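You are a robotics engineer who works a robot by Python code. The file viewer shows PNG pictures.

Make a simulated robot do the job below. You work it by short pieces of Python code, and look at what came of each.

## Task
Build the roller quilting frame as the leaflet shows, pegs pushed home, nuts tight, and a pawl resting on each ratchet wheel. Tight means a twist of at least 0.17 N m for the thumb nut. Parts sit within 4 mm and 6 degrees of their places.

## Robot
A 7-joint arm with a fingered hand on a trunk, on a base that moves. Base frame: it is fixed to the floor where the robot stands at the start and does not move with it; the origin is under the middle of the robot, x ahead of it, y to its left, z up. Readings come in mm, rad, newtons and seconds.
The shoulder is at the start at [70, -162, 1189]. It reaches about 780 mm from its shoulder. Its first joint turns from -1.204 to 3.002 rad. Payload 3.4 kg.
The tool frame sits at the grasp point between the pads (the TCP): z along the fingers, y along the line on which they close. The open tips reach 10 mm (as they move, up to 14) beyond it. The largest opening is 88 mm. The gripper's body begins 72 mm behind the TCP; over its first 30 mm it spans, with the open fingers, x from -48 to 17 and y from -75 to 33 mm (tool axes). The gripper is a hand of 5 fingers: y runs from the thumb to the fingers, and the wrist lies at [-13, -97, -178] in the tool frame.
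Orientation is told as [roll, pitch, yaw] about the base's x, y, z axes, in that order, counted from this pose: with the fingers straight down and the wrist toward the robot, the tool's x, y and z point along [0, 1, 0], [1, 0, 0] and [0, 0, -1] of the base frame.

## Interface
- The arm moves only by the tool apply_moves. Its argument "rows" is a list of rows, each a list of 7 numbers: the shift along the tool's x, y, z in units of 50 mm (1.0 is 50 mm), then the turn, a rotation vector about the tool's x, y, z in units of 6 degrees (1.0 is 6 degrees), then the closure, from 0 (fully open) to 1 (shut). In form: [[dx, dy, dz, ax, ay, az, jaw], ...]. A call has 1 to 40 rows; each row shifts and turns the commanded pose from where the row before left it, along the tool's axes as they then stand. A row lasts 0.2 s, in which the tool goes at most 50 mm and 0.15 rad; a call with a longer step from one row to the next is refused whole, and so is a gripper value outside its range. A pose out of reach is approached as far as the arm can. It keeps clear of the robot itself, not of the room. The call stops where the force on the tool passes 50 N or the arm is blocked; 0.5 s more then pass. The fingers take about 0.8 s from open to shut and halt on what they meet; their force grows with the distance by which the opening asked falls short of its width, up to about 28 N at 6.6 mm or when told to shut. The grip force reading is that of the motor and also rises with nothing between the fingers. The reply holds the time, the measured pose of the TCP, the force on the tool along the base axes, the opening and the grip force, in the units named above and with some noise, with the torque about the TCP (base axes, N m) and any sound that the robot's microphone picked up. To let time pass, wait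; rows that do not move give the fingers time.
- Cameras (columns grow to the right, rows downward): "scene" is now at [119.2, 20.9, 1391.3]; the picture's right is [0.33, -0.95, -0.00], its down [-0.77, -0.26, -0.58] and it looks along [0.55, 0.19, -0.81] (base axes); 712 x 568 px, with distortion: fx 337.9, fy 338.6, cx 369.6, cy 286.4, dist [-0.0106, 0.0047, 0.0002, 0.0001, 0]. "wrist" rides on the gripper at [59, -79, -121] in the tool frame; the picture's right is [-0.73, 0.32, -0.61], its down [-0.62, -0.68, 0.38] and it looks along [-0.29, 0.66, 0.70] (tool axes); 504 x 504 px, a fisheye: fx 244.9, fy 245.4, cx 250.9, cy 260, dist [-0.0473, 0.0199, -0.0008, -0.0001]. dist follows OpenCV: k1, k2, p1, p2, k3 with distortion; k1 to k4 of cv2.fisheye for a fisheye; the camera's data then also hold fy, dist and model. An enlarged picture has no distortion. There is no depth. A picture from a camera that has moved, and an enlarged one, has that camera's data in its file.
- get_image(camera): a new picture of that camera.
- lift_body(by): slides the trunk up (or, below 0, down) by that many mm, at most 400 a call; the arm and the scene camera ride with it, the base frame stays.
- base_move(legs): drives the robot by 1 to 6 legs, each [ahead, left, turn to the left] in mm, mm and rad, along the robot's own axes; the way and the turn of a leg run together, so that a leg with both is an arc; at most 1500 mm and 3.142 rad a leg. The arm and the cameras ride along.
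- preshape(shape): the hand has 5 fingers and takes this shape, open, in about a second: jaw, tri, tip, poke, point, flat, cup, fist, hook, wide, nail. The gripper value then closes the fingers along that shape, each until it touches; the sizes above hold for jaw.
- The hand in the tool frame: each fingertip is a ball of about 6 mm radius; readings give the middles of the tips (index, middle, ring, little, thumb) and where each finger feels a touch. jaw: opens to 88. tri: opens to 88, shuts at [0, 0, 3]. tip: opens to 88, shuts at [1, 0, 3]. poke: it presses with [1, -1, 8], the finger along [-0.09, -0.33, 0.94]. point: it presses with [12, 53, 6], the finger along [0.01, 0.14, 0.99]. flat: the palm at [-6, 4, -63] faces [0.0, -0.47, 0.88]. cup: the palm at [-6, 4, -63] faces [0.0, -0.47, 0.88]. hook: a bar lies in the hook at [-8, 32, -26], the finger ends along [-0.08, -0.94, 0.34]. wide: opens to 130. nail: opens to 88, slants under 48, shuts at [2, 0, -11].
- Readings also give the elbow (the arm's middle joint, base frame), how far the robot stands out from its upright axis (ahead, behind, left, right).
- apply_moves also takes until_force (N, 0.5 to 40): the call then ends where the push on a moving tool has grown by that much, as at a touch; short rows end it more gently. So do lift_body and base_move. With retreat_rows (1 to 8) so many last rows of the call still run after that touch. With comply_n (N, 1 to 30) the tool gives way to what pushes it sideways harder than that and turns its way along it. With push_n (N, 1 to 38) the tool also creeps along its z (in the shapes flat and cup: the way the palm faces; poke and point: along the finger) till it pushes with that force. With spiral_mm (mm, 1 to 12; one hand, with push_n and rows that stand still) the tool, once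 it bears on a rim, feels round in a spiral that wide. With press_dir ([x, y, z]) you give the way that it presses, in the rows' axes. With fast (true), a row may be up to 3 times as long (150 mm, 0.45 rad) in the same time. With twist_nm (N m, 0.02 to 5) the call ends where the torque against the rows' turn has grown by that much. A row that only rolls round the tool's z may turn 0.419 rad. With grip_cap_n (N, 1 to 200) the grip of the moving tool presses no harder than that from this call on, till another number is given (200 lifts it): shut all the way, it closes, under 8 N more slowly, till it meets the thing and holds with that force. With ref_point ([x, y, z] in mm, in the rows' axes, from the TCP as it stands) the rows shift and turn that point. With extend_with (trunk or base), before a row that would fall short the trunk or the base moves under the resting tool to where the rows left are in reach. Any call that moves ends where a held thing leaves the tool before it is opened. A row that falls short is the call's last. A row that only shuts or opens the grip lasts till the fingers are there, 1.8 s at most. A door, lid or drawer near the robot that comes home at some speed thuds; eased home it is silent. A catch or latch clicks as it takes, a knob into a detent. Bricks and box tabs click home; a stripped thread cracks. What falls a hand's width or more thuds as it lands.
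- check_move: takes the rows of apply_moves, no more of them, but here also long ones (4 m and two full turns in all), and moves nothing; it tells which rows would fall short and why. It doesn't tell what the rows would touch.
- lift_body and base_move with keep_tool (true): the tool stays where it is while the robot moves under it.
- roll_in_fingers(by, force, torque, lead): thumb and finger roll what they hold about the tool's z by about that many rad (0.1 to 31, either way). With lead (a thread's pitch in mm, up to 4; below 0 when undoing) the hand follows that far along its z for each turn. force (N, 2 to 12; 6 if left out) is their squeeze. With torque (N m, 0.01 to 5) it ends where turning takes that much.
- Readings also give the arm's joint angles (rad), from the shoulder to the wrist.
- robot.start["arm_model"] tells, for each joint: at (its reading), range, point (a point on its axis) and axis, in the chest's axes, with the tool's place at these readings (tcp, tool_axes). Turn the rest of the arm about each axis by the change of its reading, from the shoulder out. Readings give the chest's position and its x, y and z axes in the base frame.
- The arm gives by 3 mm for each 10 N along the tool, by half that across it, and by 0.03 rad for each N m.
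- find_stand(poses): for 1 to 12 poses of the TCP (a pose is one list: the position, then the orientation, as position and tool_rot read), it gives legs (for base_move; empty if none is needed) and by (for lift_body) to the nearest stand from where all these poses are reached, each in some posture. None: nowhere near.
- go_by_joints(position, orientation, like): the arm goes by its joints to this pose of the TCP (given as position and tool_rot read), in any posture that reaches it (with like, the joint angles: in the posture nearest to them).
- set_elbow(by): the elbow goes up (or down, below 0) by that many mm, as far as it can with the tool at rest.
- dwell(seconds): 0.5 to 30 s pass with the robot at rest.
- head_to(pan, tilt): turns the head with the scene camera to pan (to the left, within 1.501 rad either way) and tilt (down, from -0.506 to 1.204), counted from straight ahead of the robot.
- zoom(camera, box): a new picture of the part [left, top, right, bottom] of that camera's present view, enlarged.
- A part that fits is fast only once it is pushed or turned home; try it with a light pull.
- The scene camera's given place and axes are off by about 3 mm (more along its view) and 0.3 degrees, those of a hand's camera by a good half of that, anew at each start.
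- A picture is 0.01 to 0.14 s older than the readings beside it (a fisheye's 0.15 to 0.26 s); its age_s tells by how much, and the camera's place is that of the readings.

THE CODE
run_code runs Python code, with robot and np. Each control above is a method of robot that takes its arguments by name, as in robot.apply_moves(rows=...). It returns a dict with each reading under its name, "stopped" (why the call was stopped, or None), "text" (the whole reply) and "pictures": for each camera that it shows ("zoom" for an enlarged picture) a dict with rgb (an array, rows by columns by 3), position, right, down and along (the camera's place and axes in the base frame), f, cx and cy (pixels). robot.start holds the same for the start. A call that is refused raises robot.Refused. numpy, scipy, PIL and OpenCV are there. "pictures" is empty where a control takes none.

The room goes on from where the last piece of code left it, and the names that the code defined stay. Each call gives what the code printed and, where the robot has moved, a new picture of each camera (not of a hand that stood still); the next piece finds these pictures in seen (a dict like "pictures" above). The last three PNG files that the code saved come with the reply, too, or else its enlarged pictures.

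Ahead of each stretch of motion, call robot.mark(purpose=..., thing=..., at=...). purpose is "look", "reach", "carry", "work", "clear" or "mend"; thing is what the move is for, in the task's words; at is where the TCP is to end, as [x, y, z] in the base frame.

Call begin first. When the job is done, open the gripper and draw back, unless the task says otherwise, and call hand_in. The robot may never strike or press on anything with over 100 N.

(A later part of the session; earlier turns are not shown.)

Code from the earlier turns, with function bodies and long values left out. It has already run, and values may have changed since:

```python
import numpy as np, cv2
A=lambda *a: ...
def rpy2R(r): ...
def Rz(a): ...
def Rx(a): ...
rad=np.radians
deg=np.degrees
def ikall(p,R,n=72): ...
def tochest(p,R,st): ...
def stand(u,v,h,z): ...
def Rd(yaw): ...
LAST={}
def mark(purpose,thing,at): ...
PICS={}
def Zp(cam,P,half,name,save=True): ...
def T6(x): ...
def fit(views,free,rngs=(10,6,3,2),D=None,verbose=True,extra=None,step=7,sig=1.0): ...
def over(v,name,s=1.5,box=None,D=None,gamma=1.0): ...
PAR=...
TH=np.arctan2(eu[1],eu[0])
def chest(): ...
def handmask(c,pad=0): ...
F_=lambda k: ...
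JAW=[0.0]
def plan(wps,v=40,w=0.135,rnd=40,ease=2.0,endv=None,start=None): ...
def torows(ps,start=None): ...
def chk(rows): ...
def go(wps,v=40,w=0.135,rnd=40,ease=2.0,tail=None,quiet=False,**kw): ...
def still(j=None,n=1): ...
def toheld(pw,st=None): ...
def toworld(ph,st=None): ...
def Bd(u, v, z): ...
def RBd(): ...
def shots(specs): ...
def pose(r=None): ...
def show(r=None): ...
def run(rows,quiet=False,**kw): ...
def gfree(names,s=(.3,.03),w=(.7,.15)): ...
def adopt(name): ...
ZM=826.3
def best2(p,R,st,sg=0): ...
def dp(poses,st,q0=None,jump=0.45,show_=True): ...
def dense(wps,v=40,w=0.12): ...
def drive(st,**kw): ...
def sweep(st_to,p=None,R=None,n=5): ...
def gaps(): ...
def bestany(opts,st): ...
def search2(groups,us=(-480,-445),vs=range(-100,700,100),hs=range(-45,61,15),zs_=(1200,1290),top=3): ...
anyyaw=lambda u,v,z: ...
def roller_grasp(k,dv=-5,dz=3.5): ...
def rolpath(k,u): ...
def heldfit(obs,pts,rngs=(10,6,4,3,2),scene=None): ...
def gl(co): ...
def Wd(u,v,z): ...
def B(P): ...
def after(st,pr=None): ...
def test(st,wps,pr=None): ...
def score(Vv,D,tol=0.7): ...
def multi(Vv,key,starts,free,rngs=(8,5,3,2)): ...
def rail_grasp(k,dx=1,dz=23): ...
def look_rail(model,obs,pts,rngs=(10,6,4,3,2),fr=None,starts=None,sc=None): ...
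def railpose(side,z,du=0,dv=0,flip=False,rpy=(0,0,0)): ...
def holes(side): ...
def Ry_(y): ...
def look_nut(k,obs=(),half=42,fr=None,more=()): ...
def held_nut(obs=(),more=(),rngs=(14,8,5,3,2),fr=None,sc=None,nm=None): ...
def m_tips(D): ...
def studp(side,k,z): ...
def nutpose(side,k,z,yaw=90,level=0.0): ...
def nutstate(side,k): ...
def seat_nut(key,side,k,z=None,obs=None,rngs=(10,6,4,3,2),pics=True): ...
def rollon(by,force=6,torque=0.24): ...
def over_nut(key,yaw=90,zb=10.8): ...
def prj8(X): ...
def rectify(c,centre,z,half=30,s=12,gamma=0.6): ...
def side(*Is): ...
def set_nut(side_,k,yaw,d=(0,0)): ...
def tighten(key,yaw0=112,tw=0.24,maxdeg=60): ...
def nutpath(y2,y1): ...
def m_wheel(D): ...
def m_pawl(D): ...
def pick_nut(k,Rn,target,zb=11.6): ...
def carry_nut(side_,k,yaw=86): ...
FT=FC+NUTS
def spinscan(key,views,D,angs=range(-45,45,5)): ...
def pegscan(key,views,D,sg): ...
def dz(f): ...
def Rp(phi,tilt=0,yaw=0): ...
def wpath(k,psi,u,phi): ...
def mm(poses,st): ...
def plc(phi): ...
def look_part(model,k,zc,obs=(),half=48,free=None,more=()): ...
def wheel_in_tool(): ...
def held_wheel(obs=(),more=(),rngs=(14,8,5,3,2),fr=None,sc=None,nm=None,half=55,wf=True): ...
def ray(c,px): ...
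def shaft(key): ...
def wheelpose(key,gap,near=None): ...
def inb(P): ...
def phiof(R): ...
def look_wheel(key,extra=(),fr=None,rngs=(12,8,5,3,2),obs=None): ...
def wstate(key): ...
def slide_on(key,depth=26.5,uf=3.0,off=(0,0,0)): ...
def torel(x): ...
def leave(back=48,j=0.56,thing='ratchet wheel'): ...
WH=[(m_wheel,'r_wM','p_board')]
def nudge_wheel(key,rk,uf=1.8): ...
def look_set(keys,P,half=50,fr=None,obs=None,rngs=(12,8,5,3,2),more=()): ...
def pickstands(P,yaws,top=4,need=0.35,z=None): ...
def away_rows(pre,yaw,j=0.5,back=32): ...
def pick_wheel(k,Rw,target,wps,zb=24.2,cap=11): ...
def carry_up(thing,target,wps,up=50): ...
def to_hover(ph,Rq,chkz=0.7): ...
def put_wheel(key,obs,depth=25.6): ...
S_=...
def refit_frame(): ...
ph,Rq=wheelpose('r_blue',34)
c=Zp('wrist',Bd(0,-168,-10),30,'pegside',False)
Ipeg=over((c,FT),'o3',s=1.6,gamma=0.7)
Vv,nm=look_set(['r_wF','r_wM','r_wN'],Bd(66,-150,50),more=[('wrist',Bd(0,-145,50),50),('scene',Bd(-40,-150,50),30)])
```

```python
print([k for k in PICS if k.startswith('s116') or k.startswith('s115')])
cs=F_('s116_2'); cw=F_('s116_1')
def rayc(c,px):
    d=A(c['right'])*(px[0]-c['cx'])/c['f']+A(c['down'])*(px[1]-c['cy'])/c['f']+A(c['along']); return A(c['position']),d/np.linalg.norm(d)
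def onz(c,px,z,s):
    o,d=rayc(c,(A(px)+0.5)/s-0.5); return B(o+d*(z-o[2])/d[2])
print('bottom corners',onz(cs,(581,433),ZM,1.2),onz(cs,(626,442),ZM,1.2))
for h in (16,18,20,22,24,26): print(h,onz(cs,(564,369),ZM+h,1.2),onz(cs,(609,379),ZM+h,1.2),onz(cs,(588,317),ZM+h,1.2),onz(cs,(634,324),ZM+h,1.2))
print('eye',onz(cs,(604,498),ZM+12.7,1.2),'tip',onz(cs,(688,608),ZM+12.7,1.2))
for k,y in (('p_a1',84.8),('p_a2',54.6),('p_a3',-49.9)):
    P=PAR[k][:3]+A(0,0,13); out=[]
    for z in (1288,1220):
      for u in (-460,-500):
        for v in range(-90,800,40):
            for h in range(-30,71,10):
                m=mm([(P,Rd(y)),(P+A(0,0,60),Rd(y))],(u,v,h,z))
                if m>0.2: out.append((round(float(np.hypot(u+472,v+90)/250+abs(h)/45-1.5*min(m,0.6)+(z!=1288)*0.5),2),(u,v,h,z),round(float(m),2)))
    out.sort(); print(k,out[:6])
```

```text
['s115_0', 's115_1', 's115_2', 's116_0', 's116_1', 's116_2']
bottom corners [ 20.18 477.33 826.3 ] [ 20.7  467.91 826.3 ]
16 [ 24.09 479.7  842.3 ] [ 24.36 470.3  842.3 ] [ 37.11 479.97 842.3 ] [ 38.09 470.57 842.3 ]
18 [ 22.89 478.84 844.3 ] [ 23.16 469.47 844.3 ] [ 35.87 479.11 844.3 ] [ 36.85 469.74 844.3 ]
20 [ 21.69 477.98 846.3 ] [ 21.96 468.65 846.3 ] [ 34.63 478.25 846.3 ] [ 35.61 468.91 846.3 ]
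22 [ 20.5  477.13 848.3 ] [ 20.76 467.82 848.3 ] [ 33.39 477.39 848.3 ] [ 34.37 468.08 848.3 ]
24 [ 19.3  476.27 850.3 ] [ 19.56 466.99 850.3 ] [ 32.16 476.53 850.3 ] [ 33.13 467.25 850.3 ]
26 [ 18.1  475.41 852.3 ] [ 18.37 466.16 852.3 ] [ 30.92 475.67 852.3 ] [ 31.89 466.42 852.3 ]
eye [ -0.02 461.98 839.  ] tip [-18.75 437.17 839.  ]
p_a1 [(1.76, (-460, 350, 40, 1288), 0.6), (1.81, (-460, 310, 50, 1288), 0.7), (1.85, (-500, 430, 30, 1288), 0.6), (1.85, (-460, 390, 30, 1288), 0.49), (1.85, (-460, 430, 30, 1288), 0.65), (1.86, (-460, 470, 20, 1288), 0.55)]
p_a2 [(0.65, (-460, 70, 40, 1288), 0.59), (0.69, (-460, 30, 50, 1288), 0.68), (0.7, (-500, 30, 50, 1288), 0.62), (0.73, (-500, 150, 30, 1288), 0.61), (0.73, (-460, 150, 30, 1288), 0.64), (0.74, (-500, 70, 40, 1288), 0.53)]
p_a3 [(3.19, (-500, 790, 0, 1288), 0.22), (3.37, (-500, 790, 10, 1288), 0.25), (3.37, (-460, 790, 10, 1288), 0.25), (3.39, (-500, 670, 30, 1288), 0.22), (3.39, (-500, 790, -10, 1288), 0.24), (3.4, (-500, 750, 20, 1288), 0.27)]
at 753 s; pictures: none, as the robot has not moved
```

```python
print(LAST['trunk travel left (down, up)'],chest())
P=PAR['p_a3'][:3]+A(0,0,13)
for y in (-49.9,-40):
  for z in (1150,1220,1288,1360):
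    out=[]
    for u in (-460,-520):
        for v in range(100,860,50):
            for h in range(-40,81,10):
                S_=stand(u,v,h,z); r_=best2(P,Rd(y),S_)
                if r_[0]>0.05: out.append((round(float(r_[0]),2),(u,v,h),np.round(r_[1],1).tolist()))
    out.sort(key=lambda t:-t[0]); print(y,z,out[:2]); 
    near=[o for o in out if o[0]>0.15]; near.sort(key=lambda t:t[1][1]); print('     nearest',near[:2])
for y in (130.1,40.1,144.6):
    k='p_a2' if y>140 else 'p_a3'; P=PAR[k][:3]+A(0,0,13); out=[]
    for u in (-460,-500):
        for v in range(-90,400,40):
            for h in range(0,81,10):
                m=mm([(P,Rd(y))],(u,v,h,1288))
                if m>0.1: out.append((round(float(m),2),(u,v,h)))
    out.sort(key=lambda t:-t[0]); print(y,out[:6])
for phi in (-125,-115,-100,-75,0,30,55):
    out=[]
    for u in (-450,-480):
        for v in (-150,-90,-30):
            for h in (-30,-15,0,15,30):
                m=mm([(Bd(85,v_,85),Rp(phi)) for v_ in (-200,-146)],(u,v,h,1288)); out.append((round(float(m),2),(u,v,h)))
    out.sort(key=lambda t:-t[0]); print('phi',phi,out[:3],mm([(Bd(85,v_,85),Rp(phi)) for v_ in (-200,-146)],(-472,-90,0,1288)))
```

```text
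[-776.0, 164.0] (152.3, -109.6, np.float64(0.2123016779000979), 1289.1)
-49.9 1150 [(0.6, (-520, 850, 50), [2.2, 1.2, 1.7, 1.9, -0.6, -0.8, -2.0]), (0.53, (-520, 850, 40), [2.0, 0.9, 2.0, 2.0, -0.6, -0.8, -2.0])]
     nearest [(0.19, (-520, 100, 80), [1.8, -0.2, 2.4, 1.6, 0.4, 0.7, -1.4]), (0.19, (-520, 150, 80), [1.8, -0.2, 2.4, 1.8, -2.6, -0.5, 1.6])]
-49.9 1220 [(0.54, (-520, 850, 50), [2.1, 1.3, 2.0, 1.8, -0.5, -0.7, -2.2]), (0.51, (-520, 750, 60), [2.4, 1.4, 1.8, 2.0, -0.2, -0.9, -2.4])]
     nearest [(0.18, (-520, 100, 80), [1.5, -0.2, 2.3, 1.5, -2.5, -0.7, 1.7]), (0.17, (-520, 150, 80), [1.6, -0.2, 2.4, 1.7, -2.6, -0.5, 1.7])]
-49.9 1288 [(0.62, (-520, 800, 70), [-0.4, 1.4, -1.9, 1.5, -0.4, -0.8, -2.0]), (0.59, (-520, 850, 60), [-0.2, 1.4, -2.0, 1.5, -0.4, -0.7, -2.1])]
     nearest [(0.24, (-520, 100, 80), [1.3, -0.2, 2.3, 1.2, -2.5, -0.7, 1.8]), (0.21, (-520, 150, 80), [1.3, -0.2, 2.3, 1.5, -2.4, -0.6, 1.6])]
-49.9 1360 [(0.72, (-520, 800, 70), [-0.4, 1.2, -1.8, 1.3, -0.3, -0.7, -2.1]), (0.72, (-520, 850, 60), [-0.3, 1.2, -1.8, 1.2, -0.4, -0.6, -2.2])]
     nearest [(0.31, (-520, 100, 80), [1.1, -0.1, 2.2, 0.9, -2.4, -0.8, 2.0]), (0.25, (-520, 100, 70), [1.1, -0.1, 2.2, 0.6, 0.5, 1.0, -1.0])]
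-40 1150 [(0.55, (-520, 850, 40), [2.3, 1.0, 1.9, 2.0, -0.6, -0.8, -2.3]), (0.49, (-520, 850, -40), [1.6, 0.3, -2.0, 1.4, 0.9, -0.9, 1.5])]
     nearest [(0.17, (-520, 100, 80), [1.8, -0.2, 2.4, 1.7, 0.4, 0.5, -1.5]), (0.17, (-520, 150, 80), [1.8, -0.2, 2.4, 1.9, -2.6, -0.4, 1.4])]
-40 1220 [(0.54, (-520, 850, 50), [2.1, 1.4, 2.0, 1.7, -0.6, -0.9, -2.2]), (0.53, (-520, 850, -40), [1.4, 0.3, -2.0, 1.3, 0.8, -0.8, 1.5])]
     nearest [(0.16, (-520, 100, 80), [1.6, -0.2, 2.4, 1.5, 0.4, 0.5, -1.4]), (0.16, (-520, 150, 80), [1.6, -0.2, 2.4, 1.7, -2.5, -0.3, 1.5])]
-40 1288 [(0.63, (-520, 850, -40), [1.2, 0.2, -1.9, 1.0, 0.6, -0.8, 1.4]), (0.62, (-520, 850, 10), [0.6, 1.4, -1.5, 1.7, 0.3, -0.8, 2.0])]
     nearest [(0.2, (-520, 100, 80), [1.4, -0.2, 2.3, 1.3, -2.5, -0.6, 1.7]), (0.18, (-520, 150, 80), [1.4, -0.2, 2.3, 1.5, -2.3, -0.4, 1.4])]
-40 1360 [(0.76, (-520, 850, 20), [-0.0, 1.3, -1.0, 1.4, 0.1, -0.6, 2.2]), (0.74, (-520, 850, -30), [0.9, 0.3, -1.7, 0.9, 0.4, -0.7, 1.5])]
     nearest [(0.28, (-520, 100, 80), [1.1, -0.1, 2.3, 1.0, 0.5, 0.6, -1.2]), (0.22, (-520, 100, 70), [1.1, 0.4, -2.3, 0.8, 1.4, -1.2, 2.7])]
130.1 [(0.98, (-460, 110, 80)), (0.95, (-500, 190, 80)), (0.93, (-460, 70, 80)), (0.93, (-460, 150, 70)), (0.93, (-500, 150, 80)), (0.92, (-460, 190, 60))]
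40.1 [(0.65, (-500, -90, 70)), (0.62, (-500, -90, 80)), (0.62, (-500, -50, 60)), (0.6, (-460, -90, 70)), (0.6, (-500, 390, 0)), (0.58, (-500, -50, 70))]
144.6 [(0.69, (-460, 230, 80)), (0.68, (-460, 310, 70)), (0.67, (-460, 270, 70)), (0.67, (-460, 270, 80)), (0.66, (-460, 190, 80)), (0.64, (-460, 230, 70))]
phi -125 [(0.22, (-450, -150, 15)), (0.2, (-450, -150, 30)), (0.14, (-450, -150, 0))] -1
phi -115 [(0.4, (-450, -150, 15)), (0.37, (-450, -150, 30)), (0.36, (-450, -150, 0))] 0.08790033999158853
phi -100 [(0.65, (-450, -150, 15)), (0.63, (-450, -150, 0)), (0.6, (-450, -150, 30))] 0.41852626806918947
phi -75 [(0.86, (-450, -150, 15)), (0.83, (-450, -150, 0)), (0.83, (-450, -150, 30))] 0.6740388231124701
phi 0 [(0.77, (-450, -150, 30)), (0.7, (-450, -150, 15)), (0.68, (-480, -150, 30))] 0.43180753256943083
phi 30 [(0.33, (-450, -150, 30)), (0.29, (-450, -150, 15)), (0.22, (-480, -150, 30))] -1
phi 55 [(-1.0, (-450, -150, -30)), (-1.0, (-450, -150, -15)), (-1.0, (-450, -150, 0))] -1
at 753 s; pictures: none, as the robot has not moved
```

```python
def bestfam(p,R,st,cond):
    Q,El,m=ikall(*tochest(p,R,st),n=72)
    if len(Q)==0: return -1,None
    ok=cond(Q)&((El[:,1]<-170)|((El[:,0]>290)&(Q[:,1]<1.45)))
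    if not ok.any(): return -1,None
    i=np.argmax(np.where(ok,m,-9)); return round(float(m[i]),2),np.round(Q[i],1).tolist()
P=PAR['p_a3'][:3]+A(0,0,13)
fam=lambda Q:(Q[:,2]<0)&(Q[:,6]>0)
for z in (1288,1360,1440):
    for v in (300,400,500,600,700,800):
        best=max([(bestfam(P,Rd(-49.9),stand(u,v,h,z),fam),(u,h)) for u in(-460,-520,-580) for h in range(-40,61,10)],key=lambda t:t[0][0])
        print(z,v,best)
fam=lambda Q:(Q[:,2]<0)
for z in (1288,1360,1440):
    out=[(bestfam(P,Rd(220.1),stand(u,v,h,z),fam),(u,v,h)) for u in(-460,) for v in range(0,500,50) for h in range(30,111,10)]
    out.sort(key=lambda t:-t[0][0]); print(z,out[:4])
```

```text
1288 300 ((0.14, [1.3, -0.1, -2.4, 1.0, 1.4, -1.3, 2.6]), (-580, 20))
1288 400 ((0.15, [1.3, -0.3, -2.4, 1.0, 1.2, -1.2, 2.5]), (-580, 0))
1288 500 ((0.19, [1.3, -0.2, -2.4, 1.2, 1.1, -1.2, 2.4]), (-580, -10))
1288 600 ((0.25, [1.3, -0.0, -2.3, 1.2, 0.9, -1.2, 2.2]), (-580, -20))
1288 700 ((0.38, [1.3, -0.0, -2.2, 1.0, 0.8, -1.0, 2.0]), (-580, -30))
1288 800 ((0.59, [0.5, 1.5, -1.6, 1.6, 0.4, -0.8, 2.4]), (-580, 30))
1360 300 ((0.21, [1.1, 0.0, -2.4, 0.8, 1.3, -1.2, 2.6]), (-580, 30))
1360 400 ((0.2, [1.1, -0.1, -2.3, 0.9, 1.0, -1.2, 2.5]), (-580, 10))
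1360 500 ((0.24, [1.0, -0.2, -2.2, 0.8, 0.8, -1.2, 2.3]), (-580, -10))
1360 600 ((0.32, [1.0, -0.1, -2.0, 0.8, 0.6, -1.1, 2.1]), (-580, -20))
1360 700 ((0.45, [1.0, 0.1, -2.0, 0.9, 0.6, -1.0, 2.0]), (-580, -20))
1360 800 ((0.65, [1.0, 0.3, -1.9, 0.7, 0.6, -0.8, 1.8]), (-580, -20))
1440 300 ((0.35, [0.9, 0.3, -2.1, 0.6, 1.2, -1.1, 2.6]), (-580, 50))
1440 400 ((0.34, [0.9, 0.2, -2.2, 0.7, 1.0, -1.1, 2.6]), (-580, 30))
1440 500 ((0.4, [0.9, 0.1, -2.1, 0.6, 0.8, -1.0, 2.4]), (-580, 10))
1440 600 ((0.5, [0.8, 0.1, -2.1, 0.7, 0.6, -0.9, 2.3]), (-580, 0))
1440 700 ((0.63, [-0.4, 0.9, -0.5, 1.1, 0.2, -0.8, 2.3]), (-580, 50))
1440 800 ((0.8, [0.1, 0.9, -1.1, 0.8, 0.3, -0.6, 2.2]), (-580, 30))
1288 [((0.76, [-0.1, 1.6, -1.5, 1.8, -0.7, 0.6, 0.2]), (-460, 350, 100)), ((0.74, [-0.2, 1.6, -1.5, 1.8, -0.5, 0.5, -0.1]), (-460, 400, 100)), ((0.71, [-0.4, 1.6, -1.2, 1.7, -0.2, 0.6, -0.1]), (-460, 300, 110)), ((0.7, [-0.4, 1.6, -1.1, 1.6, -0.4, 0.7, 0.1]), (-460, 250, 110))]
1360 [((0.92, [-0.2, 1.4, -1.6, 1.5, -0.3, 0.4, -0.3]), (-460, 450, 100)), ((0.89, [-0.2, 1.4, -1.4, 1.5, -0.6, 0.5, 0.0]), (-460, 400, 100)), ((0.89, [-0.0, 1.4, -1.5, 1.6, -0.9, 0.5, 0.2]), (-460, 450, 90)), ((0.85, [-0.2, 1.4, -1.6, 1.4, -0.1, 0.6, -0.3]), (-460, 350, 110))]
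1440 [((0.84, [-0.1, 1.1, -1.7, 1.1, -0.2, 0.6, -0.4]), (-460, 450, 100)), ((0.81, [0.1, 1.1, -1.8, 1.1, -0.6, 0.6, -0.1]), (-460, 450, 90)), ((0.79, [0.0, 1.1, -1.7, 1.1, -0.3, 0.6, -0.2]), (-460, 400, 100)), ((0.77, [-0.3, 1.0, -1.6, 1.0, 0.2, 0.6, -0.6]), (-460, 450, 110))]
at 753 s; pictures: none, as the robot has not moved
```

```python
def to_st(p,R,sf,st_):
    "pose p,R (world) at stand sf -> the same chest-relative pose at stand st_"
    pc,Rc=tochest(p,R,sf); Q=Rz(st_[2]); return Q@pc+A(st_[0],st_[1],st_[3]),Q@Rc
S0=stand(-472,-90,0,1289)
def trip(Pk,psi,stands,phi_out,pinP,show=5):
    out=[]; p,R=pose()
    for st in stands:
        S1=stand(*st,1289)
        if mm([(Pk,Rd(psi))],(*st,1289))<0.25: continue
        pk=to_st(Pk,Rd(psi),S1,S0); pd=to_st(A(Pk[0],Pk[1],1020),Rd(psi),S1,S0)
        b=inb(p)
        path=dense([(p,R),(Bd(b[0],b[1]-35,b[2]),R),(Bd(b[0]*0.6,-225,150),Rp(phiof(R),35)),pd,pk],v=60,w=0.2)
        v1,o1=dp(path,S0,q0=LAST['joint angles'],show_=False)
        path=dense([pk,pd,(Bd(pinP[0],-215,160),Rp(phi_out,35)),(Bd(pinP[0],-200,pinP[1]),Rp(phi_out)),(Bd(pinP[0],-146,pinP[1]),Rp(phi_out))],v=60,w=0.2)
        v2,o2=dp(path,S0,show_=False)
        out.append((round(v1,2),round(v2,2),st,B(pd[0]).round(0).tolist(),None if not o1 else o1[-1][0].round(1).tolist()))
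    out.sort(key=lambda t:-(min(t[0],t[1],0.4)-0.0002*abs(t[2][1]+90)-0.001*t[2][2]))
    for o in out[:show]: print(o)
pa=PAR['p_a2']; q,Q=T6(pa); Pk=q+Q@A(15,0,13)
trip(Pk,144.6,[(u,v,h) for u in(-465,) for v in range(30,330,40) for h in range(40,91,10)],-100,(89,90),8)
print(LAST['stands out'])
```

```text
(0.42, 0.41, (-465, 190, 40), [44.0, -184.0, 1020.0], [1.2, 0.3, -2.1, 0.7, -0.4, 1.0, 1.2])
(0.43, 0.44, (-465, 150, 50), [51.0, -247.0, 1020.0], [1.2, 0.5, -2.0, 0.7, -0.5, 1.0, 1.2])
(0.44, 0.43, (-465, 110, 60), [50.0, -315.0, 1020.0], [1.2, 0.6, -2.1, 0.7, -0.3, 1.0, 1.2])
(0.43, 0.43, (-465, 70, 70), [41.0, -389.0, 1020.0], [1.2, 0.7, -2.1, 0.6, -0.3, 1.0, 1.2])
(0.44, 0.42, (-465, 230, 40), [19.0, -215.0, 1020.0], [1.2, 0.5, -2.0, 0.9, -0.6, 0.9, 1.3])
(0.47, 0.46, (-465, 190, 50), [20.0, -273.0, 1020.0], [1.2, 0.6, -2.0, 1.0, -0.6, 0.9, 1.3])
(0.45, 0.45, (-465, 150, 60), [16.0, -335.0, 1020.0], [1.2, 0.8, -1.9, 0.9, -0.6, 0.9, 1.3])
(0.44, 0.44, (-465, 110, 70), [3.0, -403.0, 1020.0], [1.2, 0.9, -2.0, 0.9, -0.4, 0.9, 1.2])
[561.0, 261.0, 261.0, 376.0]
at 753 s; pictures: none, as the robot has not moved
```

```python
st=(-465,195,45); S1=stand(*st,1289)
pd=to_st(A(Pk[0],Pk[1],1020),Rd(144.6),S1,chest()); print(B(pd[0]))
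p,R=pose(); b=inb(p)
wps=[(Bd(b[0],b[1]-34,b[2]+2),R,JAW[0]),(Bd(b[0],-228,140),Rp(phiof(R)-25,35),0.55),(pd[0],pd[1],0.55)]
ps=plan(wps,42,0.14,[14,50],3); rows=torows(ps)
print([inb(q_).round(0).tolist() for q_,_,_ in ps])
t=chk(rows+[[0,0,1,0,0,0,0.55]]*3+[[0,0,0.6,0,0,0,0.55]]); print(len(rows),t[:200])
# lowest points of the hand on the way
pts=A([[-48,20,-55],[-48,-57,-109],[-13,-97,-178],[59,-79,-121],[0,62,-30],[0,-35,5]])
print([round(min(inb(q_+R_@x)[2] for x in pts)) for q_,R_,_ in ps])
```

```text
[  30.36 -235.36 1020.1 ]
[[68.0, -166.0, 49.0], [68.0, -186.0, 51.0], [68.0, -197.0, 61.0], [68.0, -203.0, 77.0], [68.0, -209.0, 93.0], [68.0, -215.0, 107.0], [68.0, -221.0, 121.0], [67.0, -226.0, 132.0], [67.0, -228.0, 136.0], [66.0, -230.0, 141.0], [66.0, -232.0, 144.0], [65.0, -234.0, 147.0], [65.0, -235.0, 150.0], [64.0, -237.0, 153.0], [63.0, -238.0, 155.0], [62.0, -240.0, 157.0], [62.0, -241.0, 159.0], [61.0, -243.0, 161.0], [60.0, -244.0, 163.0], [60.0, -245.0, 164.0], [59.0, -245.0, 165.0], [59.0, -246.0, 165.0]]
22 every row is in reach
fingertips at the last pose, as now bent (base frame): [[656.0, -120.0, 839.0], [670.0, -114.0, 839.0], [695.0, -138.0, 889.0], [704.0, -135.0, 894.0], [683.0, -164.0, 838.0]]
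[-1, 1, 16, 40, 64, 88, 110, 118, 122, 125, 128, 131, 134, 137, 140, 144, 147, 151, 155, 158, 159, 160]
at 753 s; pictures: scene, wrist
```

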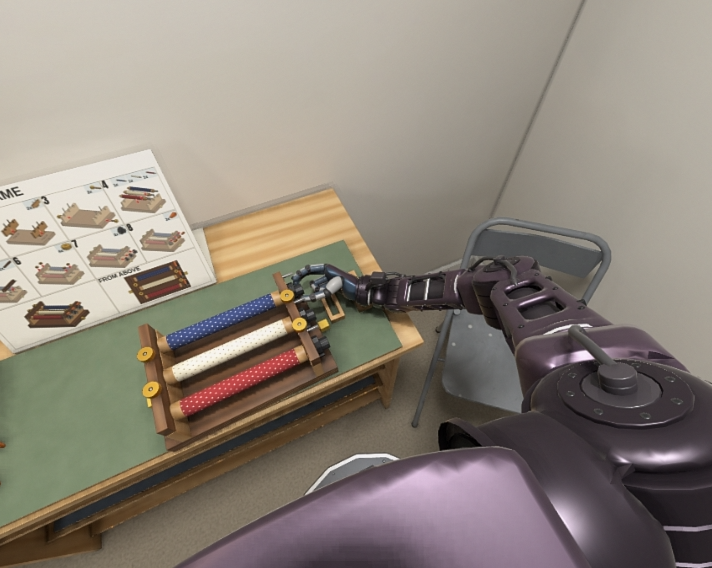

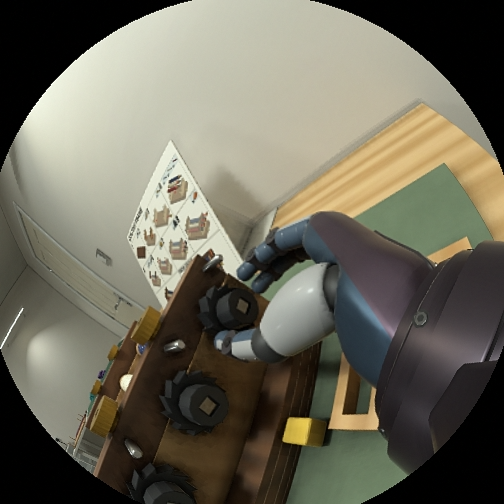

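```python
mark('reach','pawl',Pk)
run(rows,grip_cap_n=12); print(LAST['elbow'])
S1=stand(*st,chest()[3]); print(sweep(S1))
Ra=Rd(144.6); hov=Pk+A(0,0,42)
t=test(S1,[(hov,Ra),(Pk,Ra)]); print(t[:100])
if t.startswith('every row'):
    drive(S1)
    go([(hov,Ra,0.55)],v=40,tail=still(0.55,2)); print(LAST['elbow'])
    Vv=look_part(m_pawl,'p_a2',6,obs=[(m_pawl,'p_a3')],half=45,free={'p_a2':[3,3,0.2,0,0,rad(3)],'p_a3':[3,3,0.2,0,0,rad(2)]})
```

```text
t 758.2 B [  29.77 -234.71 1020.54] rpy [-0.11 -0.3  99.71] (read-true [-0.32 -0.12 -0.24] ) F [0.02 0.1  0.7 ] T [ 0.    0.01 -0.02] w 38.3 g 0.0 q [ 1.73  0.7  -2.19  1.39 -0.59  0.95  1.58] stop: None
[537.4, -377.9, 1310.2]
[([-472.0, -92.0], [30.0, -235.0, 1021.0]), ([-452.0, -36.0], [65.0, -99.0, 1021.0]), ([-442.0, 21.0], [79.0, 41.0, 1021.0]), ([-440.0, 80.0], [71.0, 181.0, 1021.0]), ([-448.0, 139.0], [42.0, 318.0, 1021.0]), ([-465.0, 195.0], [-9.0, 449.0, 1021.0])]
every row is in reach
fingertips at the last pose, as now bent (base frame): [[657.0, -120.0, 837.0]
t 761.3 B [ -11.99  454.04 1021.2 ] rpy [ -0.21  -0.48 145.14] (read-true [ 0.22 -0.33 -0.1 ] ) F [ 0.54 -0.32  0.3 ] T [-0.04 -0.   -0.03] w 38.3 g 0.1 q [ 1.73  0.7  -2.19  1.39 -0.59  0.95  1.59] stop: None
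stand [-463.23  197.17 1287.7 ] 45.3
t 763.0 B [ -8.47 450.1  881.32] rpy [ -0.08   0.01 144.61] (read-true [-0.04  0.24 -0.22] ) F [-0.12 -0.32 -0.62] T [-0.   -0.01  0.03] w 38.3 g 0.0 q [ 1.36  0.59 -2.11  1.08 -0.57  0.87  1.35] stop: None
[539.0, 287.1, 1216.2]
p_a2 [ -0.15 461.94 826.28] rpy [   0.      0.   -125.44] +- [0.48 0.47 0.19] [0.   0.   0.17]
g_122w [ 0.13  0.25 -0.02] [-0.01 -0.02 -0.02] +- [0.5  0.51 0.49] [0.12 0.11 0.11]
g_122s [-0.01 -0.02  0.02] [-0.  0.  0.] +- [0.29 0.29 0.29] [0.03 0.03 0.03]
p_a3 [-81.1  444.15 826.32] rpy [ 0.    0.   39.99] +- [0.55 0.55 0.19] [0.   0.   0.92]
n,med [(61, 0.17), (164, 0.28), (199, 0.19)]
tcp [ -8.28 450.32 881.3 ] part B [ -0.15 461.94 826.28] yaw -125.43722412775166 in tool [-14.11   0.13  55.04]
at 763 s; pictures: scene, wrist, o1.png, o2.png
```

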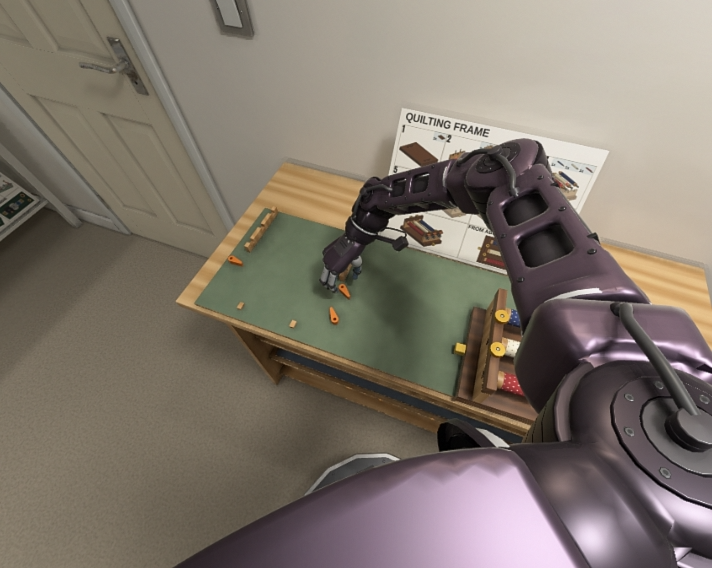

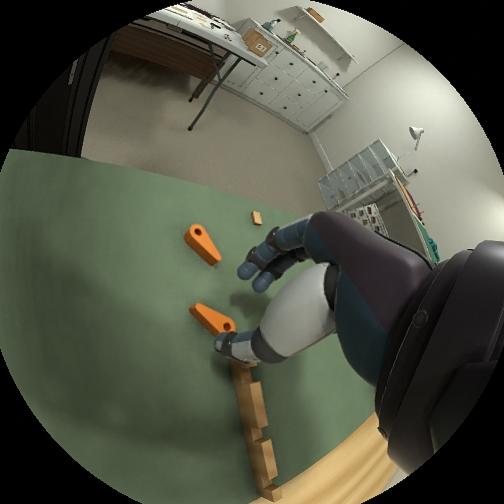

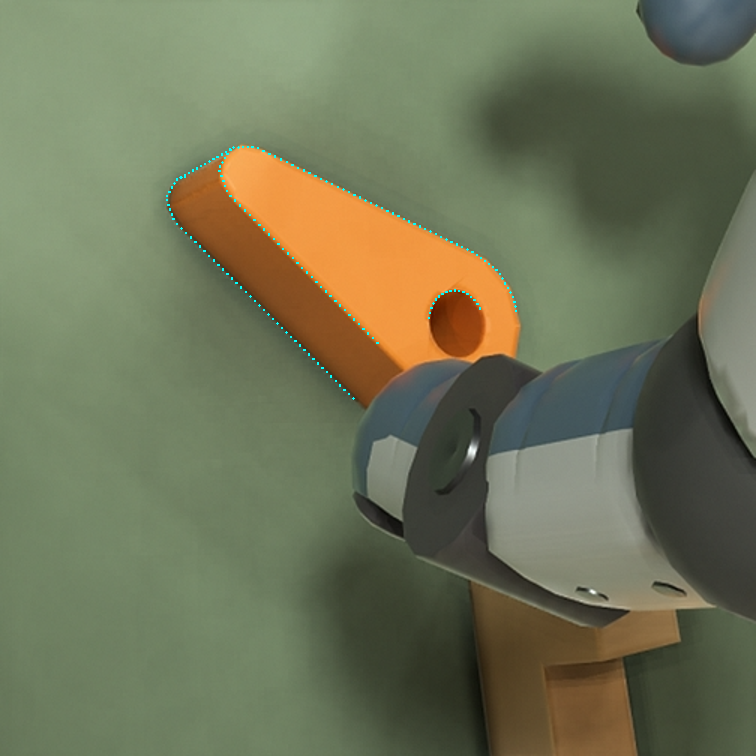

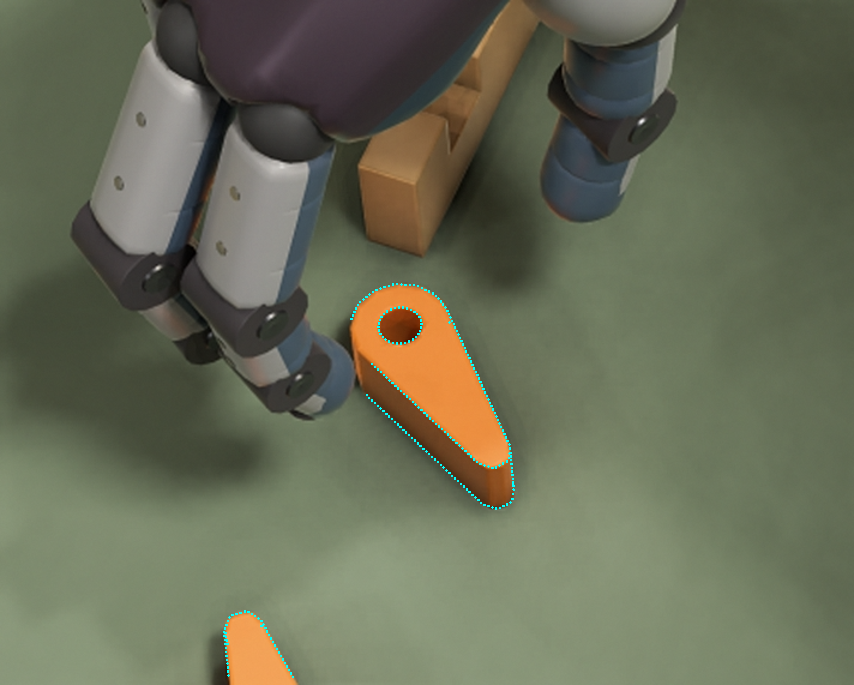

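```python
def pawl_in_tool():
    q,Q=T6(PAR['h_pw']); ax=-Q[:,2]
    print('eye in tool',q,'hole axis leans to x,y (deg)',deg(np.arcsin(ax[:2])),'tail dir in tool',round(deg(np.arctan2(Q[1,0],Q[0,0])),1))
def pick_pawl(k,psi,eye,zb,tilt,j0,j1,cap=10):
    q,Q=T6(PAR[k]); R0_=Rd(psi); R=R0_@Rx(rad(tilt))
    c0=q-R0_@A(eye[0],eye[1],zb)
    rows=torows(plan([(c0+A(0,0,15),R,j0),(c0,R,j1)],12,0.05,8))+still(j1,1)
    r=run(rows,grip_cap_n=cap,until_force=3,quiet=True)
    if r['stopped']: show(); return False
    r=run(still(1,2))
    print(LAST['fingertips'])
    PAR['h_pw']=toheld(PAR[k]); pawl_in_tool()
    tc=LAST.get('touch')
    return bool(tc and tc[4] is not None and tc[0] is not None and tc[1] is not None)
def held_pawl(obs=(),more=(),rngs=(14,8,5,3,2),fr=None,sc=None,half=55):
    q,Q=T6(toworld(PAR['h_pw'])); pn=q+Q@A(10,0,6)
    nm=shots([('wrist',None,0),('wrist',pn,half),('scene',pn if sc is None else sc,28)]+list(more))
    for k in nm: handmask(PICS[k],-2)
    Vv=[(PICS[n],[(m_pawl,'h_pw','held')]+list(obs)) for n in nm]
    f={'h_pw':[1.5,1.5,1.5,rad(4),rad(4),rad(4)],**gfree(nm,w=(1,0.12))}
    if fr: f.update(fr)
    fit(Vv,f,rngs=rngs,step=4)
    adopt(nm[0]); pawl_in_tool()
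    over(Vv[1],'o1',s=1.6,gamma=0.7); over(Vv[2],'o2',s=1.2,gamma=0.7)
    return Vv
dz(run) if 0 else None
psi=deg(PAR['p_a2'][5]-TH)-90
ok=pick_pawl('p_a2',psi,(-12.5,-1.2),12.6,-5,0.62,0.7)
print(ok)
Vv=held_pawl(obs=[(m_pawl,'p_a3')])
```

```text
t 765.6 B [ -7.79 452.52 840.47] rpy [ -0.09  -4.93 144.65] (read-true [ 0.22 -0.22 -0.37] ) F [ 0.45 -0.3  -0.7 ] T [ 0.01 -0.01  0.01] w 21.0 g 10.5 q [ 1.18  0.5  -2.    0.79 -0.48  1.    1.16] stop: stopped in row 7: the force on the tool changed by as much as was asked; the commanded pose now lies on the row's line, as far along as the tool got
    {'touch': [[7.2, 8.7, 2.2], [-6.4, 9.0, 1.0], None, None, [-1.3, -3.3, -0.5]], 'stopped in row 7': "the force on the tool changed by as much as was asked; the commanded pose now lies on the row's line, as far along as the tool got"}
False
Traceback (most recent call last):
  File "code257", line 30, in <module>
    Vv=held_pawl(obs=[(m_pawl,'p_a3')])
  File "code257", line 16, in held_pawl
    q,Q=T6(toworld(PAR['h_pw'])); pn=q+Q@A(10,0,6)
                   ~~~^^^^^^^^
KeyError: 'h_pw'
at 766 s; pictures: scene, wrist
```

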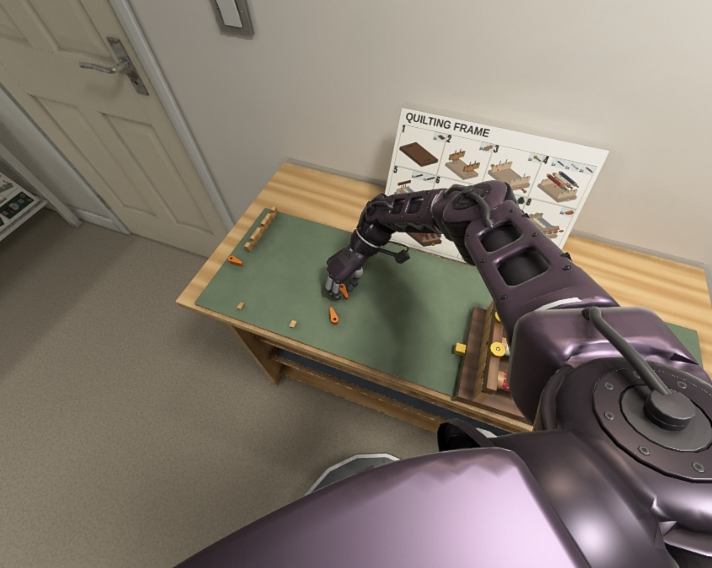

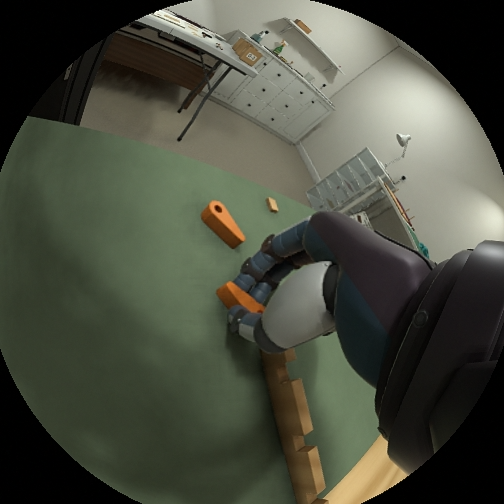

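```python
print(LAST['text'])
PAR['h_pw']=toheld(PAR['p_a2']); pawl_in_tool()
Vv=held_pawl(obs=[(m_pawl,'p_a3')])
```

```text
time: 765.6
position: [491.5, 521.1, 840.1]
tool_rot: [-0.001, -0.085, 2.738]
wrist_force: [0.5, -0.2, -0.7]
wrist_torque: [0.01, -0.01, 0.01]
width: 21.0
grip_force: 10.5
shape: tri
fingertips: [[6.6, 13.1, 1.6], [-6.8, 14.1, 1.9], [-21.2, -6.5, -50.1], [-29.7, -7.3, -54.9], [1.6, -7.9, 0.0]]
touch: [[7.2, 8.7, 2.2], [-6.4, 9.0, 1.0], -, -, [-1.3, -3.3, -0.5]]
joint angles: [1.18, 0.504, -2.0, 0.792, -0.478, 1.002, 1.155]
elbow: [516.5, 294.8, 1172.0]
joints allow a turn about the tool's z of: [4.014, -0.349]
trunk travel left (down, up): [-775.0, 165.0]
robot x, y, heading: [97.7, 176.8, 1.003]
stands out: [583.0, 261.0, 261.0, 358.0]
chest position: [99.8, 176.0, 1287.7]
chest axes: [[0.5375, 0.8432, -0.0011], [-0.8432, 0.5375, 0.0016], [0.002, 0.0001, 1.0]]
head pan, tilt: [-0.421, 1.002]
stopped in row 7: the force on the tool changed by as much as was asked; the commanded pose now lies on the row's line, as far along as the tool got
eye in tool [-12.08  -2.    14.09] hole axis leans to x,y (deg) [ 0.09 -4.93] tail dir in tool 0.1
h_pw [-12.44  -2.93  14.71  -2.93  -0.02  -0.02] +- [0.39 0.5  0.86 0.02 0.02 0.03]
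g_123w [ 0.92  1.07 -0.45] [ 0.01 -0.03  0.02] +- [0.57 0.45 0.57] [0.12 0.12 0.12]
g_123s [-0.02 -0.01 -0.02] [-0.  0. -0.] +- [0.25 0.25 0.29] [0.02 0.02 0.03]
n,med [(52, 0.34), (25, 0.36), (109, 0.33)]
eye in tool [-12.44  -2.93  14.71] hole axis leans to x,y (deg) [ -0.67 -12.06] tail dir in tool 0.8
at 766 s; pictures: o1.png, o2.png
```

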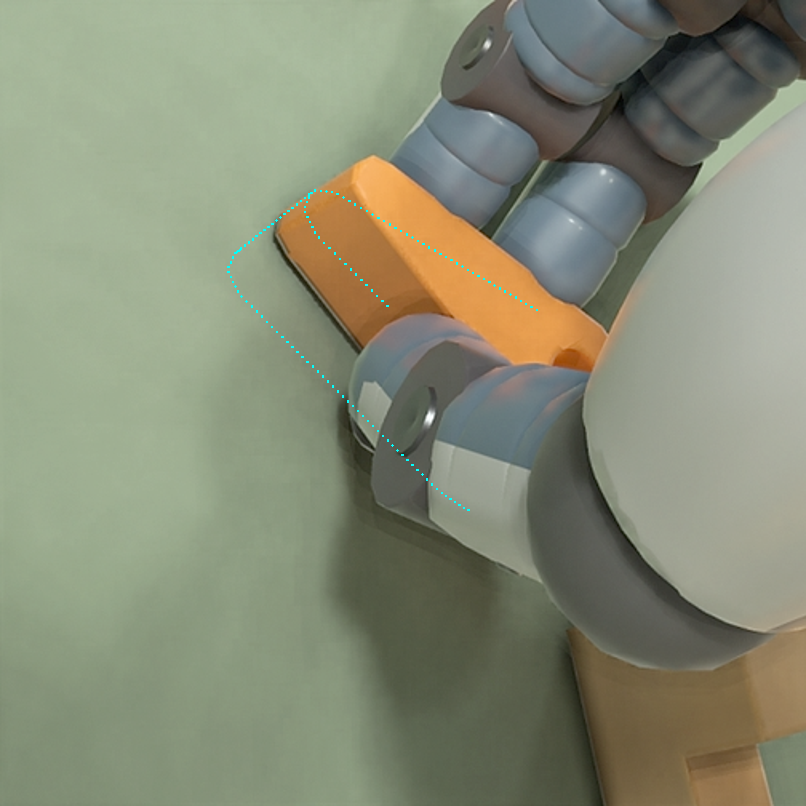

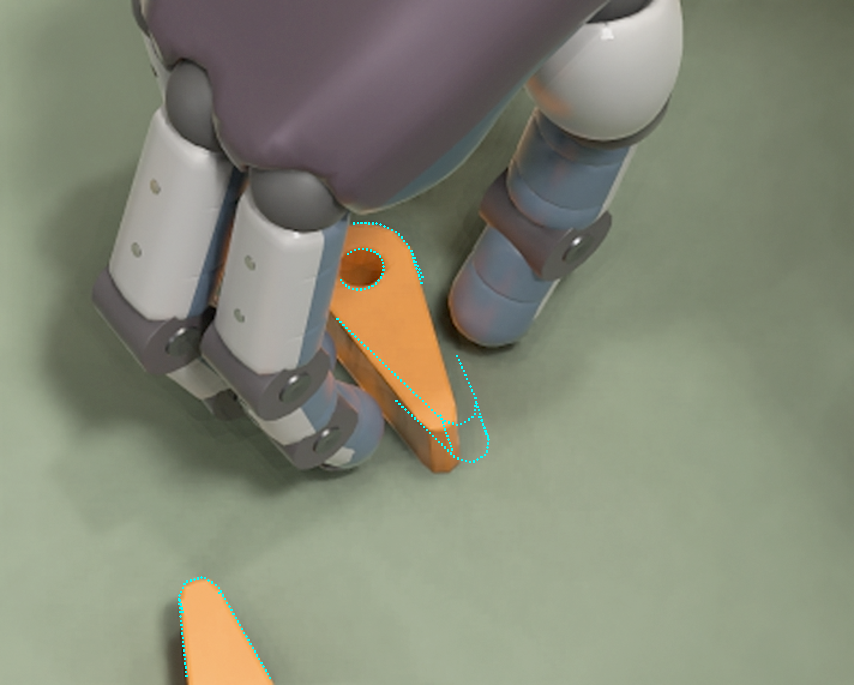

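```python
t=robot.check_move(rows=[[0,0,0,0,0,0,0.7]]); print(t['text']); print([k for k in t])
import re,json
tips=A(json.loads(re.search(r'\[\[.*\]\]',t['text']).group(0)))
p,R=A(LAST['position']),rpy2R(LAST['tool_rot']); print((tips-p)@R)
dz(plan); dz(torows)
```

```text
every row is in reach
fingertips at the last pose, as now bent (base frame): [[474.0, 521.0, 839.0], [479.0, 534.0, 839.0], [510.0, 536.0, 890.0], [515.0, 543.0, 895.0], [507.0, 514.0, 837.0]]
['stopped', 'text', 'every row is in reach', 'fingertips at the last pose, as now bent (base frame)', 'pictures']
[[  6.97  15.9    2.45]
 [ -6.95  16.41   2.51]
 [-21.02  -6.89 -50.65]
 [-29.43  -8.3  -55.78]
 [  0.44 -17.24   1.64]]
== plan (wps, v=40, w=0.135, rnd=40, ease=2.0, endv=None, start=None)
start <if true> ; pose (0) <unp> =>p0, Ra; p0 l1 =>P, Ra; l1 =>Rs; JAW 0 [] l1 =>J; wps <for> <unp> =>p, R; =>j; P .append p <if not none> P -1 [] <jump forward> A p (1) (1) ; Rs .append R <if not none> Rs -1 [] <jump forward> R (1) ; J .append j <if not none> J -1 [] <jump forward> j (1) ; ; len P (1) 1 - =>n; np .array P (1) =>P; Slerp np .arange n 1 + (1) Rot .from_matrix Rs (1) (2) =>sl; np .maximum np .linalg .norm np .diff P 0 ('axis',) (2) 1 ('axis',) (2) 1e-06 (2) =>L; np .broadcast_to rnd max n 1 - 1 (2) (2) =>rn; np .linspace 0 n 200 n * 1 + (3) =>ts; np .stack range 3 (1) l0 <for> =>k; np .interp ts np .arange n 1 + (1) P None None s2 k t2 [] (3) <app> ; =>k; 1 (2) =>X; range 1 n (2) <for> =>i; min rn i 1 - [] L i 1 - [] / 0.5 (2) =>a; min rn i 1 - [] L i [] / 0.5 (2) =>b; a 0 bool(<=) <if true> b 0 bool(<=) <if false> ts i a - > ts i b + < & =>k; np .where ts k [] i < 0.5 ts k [] i - a + * a / 0.5 0.5 ts k [] i - * b / + (3) None None s2 None t2 [] =>t; 1 t - 2 ** P i [] a P i 1 - [] P i [] - * + * 2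 t * 1 t - * P i [] * + t t * P i [] b P i 1 + [] P i [] - * + * + X k =>[]; ; sl ts (1) =>RR; np .abs np .diff np .interp ts np .arange n 1 + (1) J (3) (1) (1) =>dj; np .maximum np .maximum np .linalg .norm np .diff X 0 ('axis',) (2) 1 ('axis',) (2) v / RR 1 None <binary slice> RR None -1 <binary slice> .inv (0) * .magnitude (0) w / (2) dj 0.25 / (2) 1e-09 + =>ds; np .r_ 0 np .cumsum ds (1) t2 [] =>s; s -1 [] =>S; s 1 None <binary slice> s None -1 <binary slice> + 2 / =>sm; ease <if false> np .minimum 1 np .minimum np .sqrt 2 sm * ease / 1e-06 + (1) np .sqrt 2 S sm - * ease 1.5 * / 1e-06 + (1) (2) (2) <jump forward> np .ones_like sm (1) =>sp; np .r_ 0 np .cumsum ds sp / (1) t2 [] =>T; max 1 int np .ceil T -1 [] (1) (1) (2) =>N; np .interp np .linspace 0 T -1 [] N 1 + (3) 1 None <binary slice> T ts (3) =>tk; tk l0 <for> =>t; A range 3 (1) l0 <for> =>k; np .interp t ts X None None s2 k t2 [] (3) <app> ; =>k; (1) sl min t n (2) (1) .as_matrix (0) float np .interp t np .arange n 1 + (1) J (3) (1) t3 <app> ; =>k; =>t; RET ; =>k; ; =>k; ; =>k; =>t;
== torows (ps, start=None)
start <if true> ; pose (0) <unp> =>p, R; l0 =>rows; ps <for> <unp> =>q, Q; =>j; rows .append np .r_ R .T q p - @ 50 / Rot .from_matrix R .T Q @ (1) .as_rotvec (0) rad 6 (1) / np .clip j 0 1 (3) t3 [] l0 <for> =>x; float x (1) <app> ; =>x; (1) ; q Q =>R, p; ; rows RET ; =>x;
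at 766 s; pictures: scene, wrist
```

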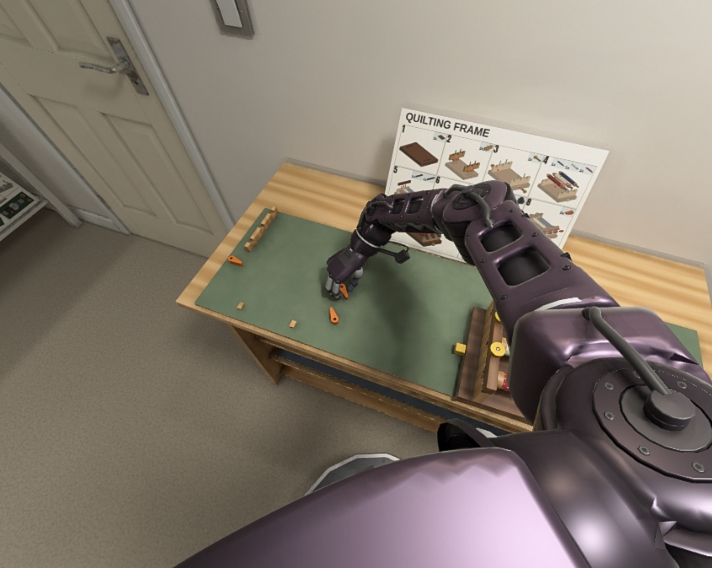

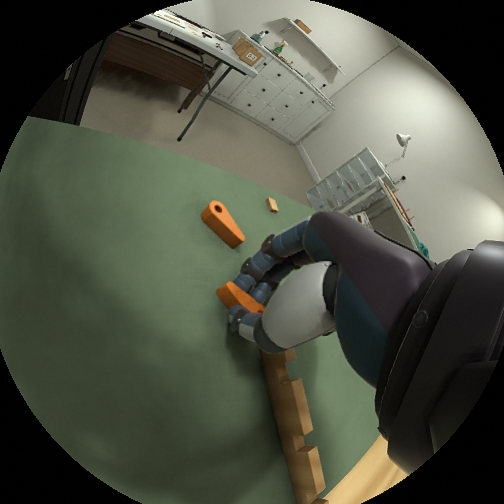

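```python
LAST['fingertips']=((tips-p)@R).round(1).tolist()
q,Q=T6(PAR['p_a2']); pn=q+Q@A(10,0,6)
nm=shots([('wrist',None,0),('wrist',pn,55),('scene',pn,24)])
for k in nm: handmask(PICS[k],-2)
Vv=[(PICS[n],[(m_pawl,'p_a2'),(m_pawl,'p_a3')]) for n in nm]
f={'p_a2':[2,2,0.1,0,0,rad(6)],**gfree(nm,w=(1,0.12))}
multi(Vv,'p_a2',[(0,0,0,0,0,a) for a in(0,-5,-10)],f,rngs=(14,8,5,3,2))
fit(Vv,f,rngs=(5,3,2),step=4); adopt(nm[0])
PAR['h_pw']=toheld(PAR['p_a2']); pawl_in_tool(); print(B(pose()[0]))
I1=over(Vv[1],'o1',s=1.6,gamma=0.7); I2=over(Vv[2],'o2',s=1.2,gamma=0.7)
```

```text
(0, 0, 0, 0, 0, 0) 97; (0, 0, 0, 0, 0, -5) 152; (0, 0, 0, 0, 0, -10) 147; 
p_a2 [  0.26 463.28 826.31] rpy [   0.    0. -133.] +- [0.13 0.16 0.1 ] [0.  0.  0.2]
g_124w [-0.28 -1.74 -0.92] [ 0.01  0.04 -0.01] +- [0.42 0.42 0.63] [0.12 0.12 0.12]
g_124s [-0.06  0.01  0.  ] [0. 0. 0.] +- [0.25 0.25 0.29] [0.02 0.02 0.03]
n,med [(64, 0.93), (88, 0.87), (205, 0.43)]
eye in tool [-13.77  -0.6   12.81] hole axis leans to x,y (deg) [ 0.1  -4.94] tail dir in tool 7.6
[ -7.31 451.73 839.1 ]
at 766 s; pictures: o1.png, o2.png
```

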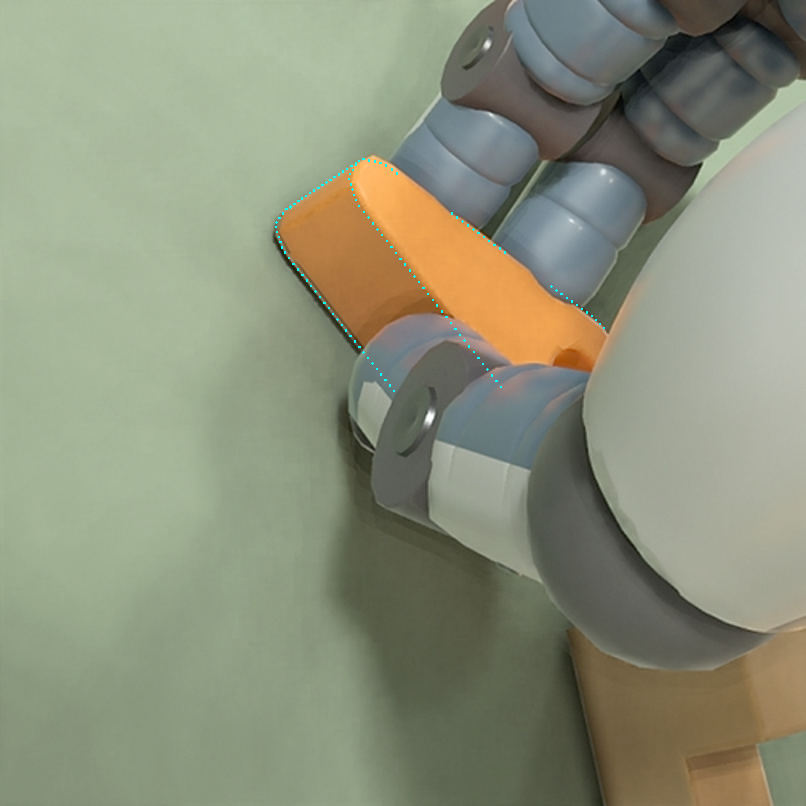

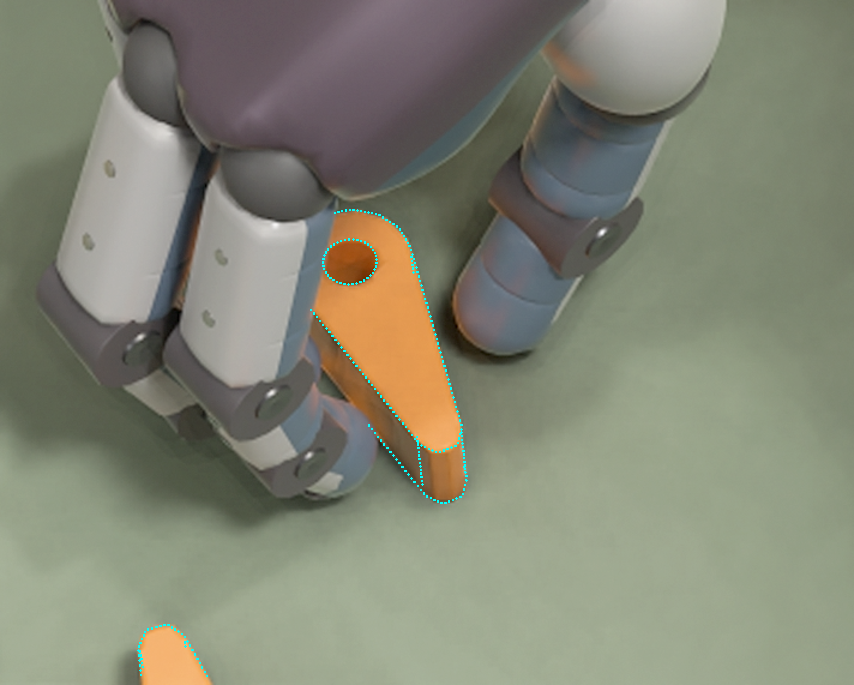

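```python
p,R=pose()
JAW[0]=0.76
r=run(torows([(p+A(0,0,0.5)-R[:,0]*0.8,R,0.76)])+still(1,2),grip_cap_n=10); print(LAST['fingertips'])
PAR['h_pw']=toheld(PAR['p_a2'])
Vv=held_pawl(obs=[(m_pawl,'p_a3')])
```

```text
t 768.1 B [ -6.81 452.37 839.73] rpy [ -0.11  -4.94 144.66] (read-true [ 0.37 -0.52  1.37] ) F [0.24 0.1  0.06] T [ 0.01  0.03 -0.01] w 13.1 g 10.1 q [ 1.18  0.5  -2.    0.79 -0.48  1.    1.16] stop: None
    {'touch': [[6.8, 7.3, 2.9], [-8.3, 9.1, 1.9], None, None, [-0.8, -3.3, 1.7]]}
[[6.8, 12.4, 3.1], [-8.3, 13.4, 3.0], [-20.0, -6.0, -52.8], [-30.1, -5.6, -58.7], [-0.2, -6.7, 1.7]]
h_pw [-14.35  -1.6   13.8   -3.01  -0.27   0.04] +- [0.25 0.44 0.74 0.01 0.01 0.01]
g_125w [-0.71  0.15  0.43] [ 0.    0.01 -0.01] +- [0.52 0.38 0.53] [0.12 0.12 0.12]
g_125s [-0.   -0.01 -0.01] [-0.  0. -0.] +- [0.25 0.25 0.29] [0.02 0.02 0.03]
n,med [(56, 0.19), (64, 0.14), (141, 0.22)]
eye in tool [-14.35  -1.6   13.8 ] hole axis leans to x,y (deg) [ 2.02 -6.59] tail dir in tool 10.2
at 768 s; pictures: scene, wrist, o1.png, o2.png
```

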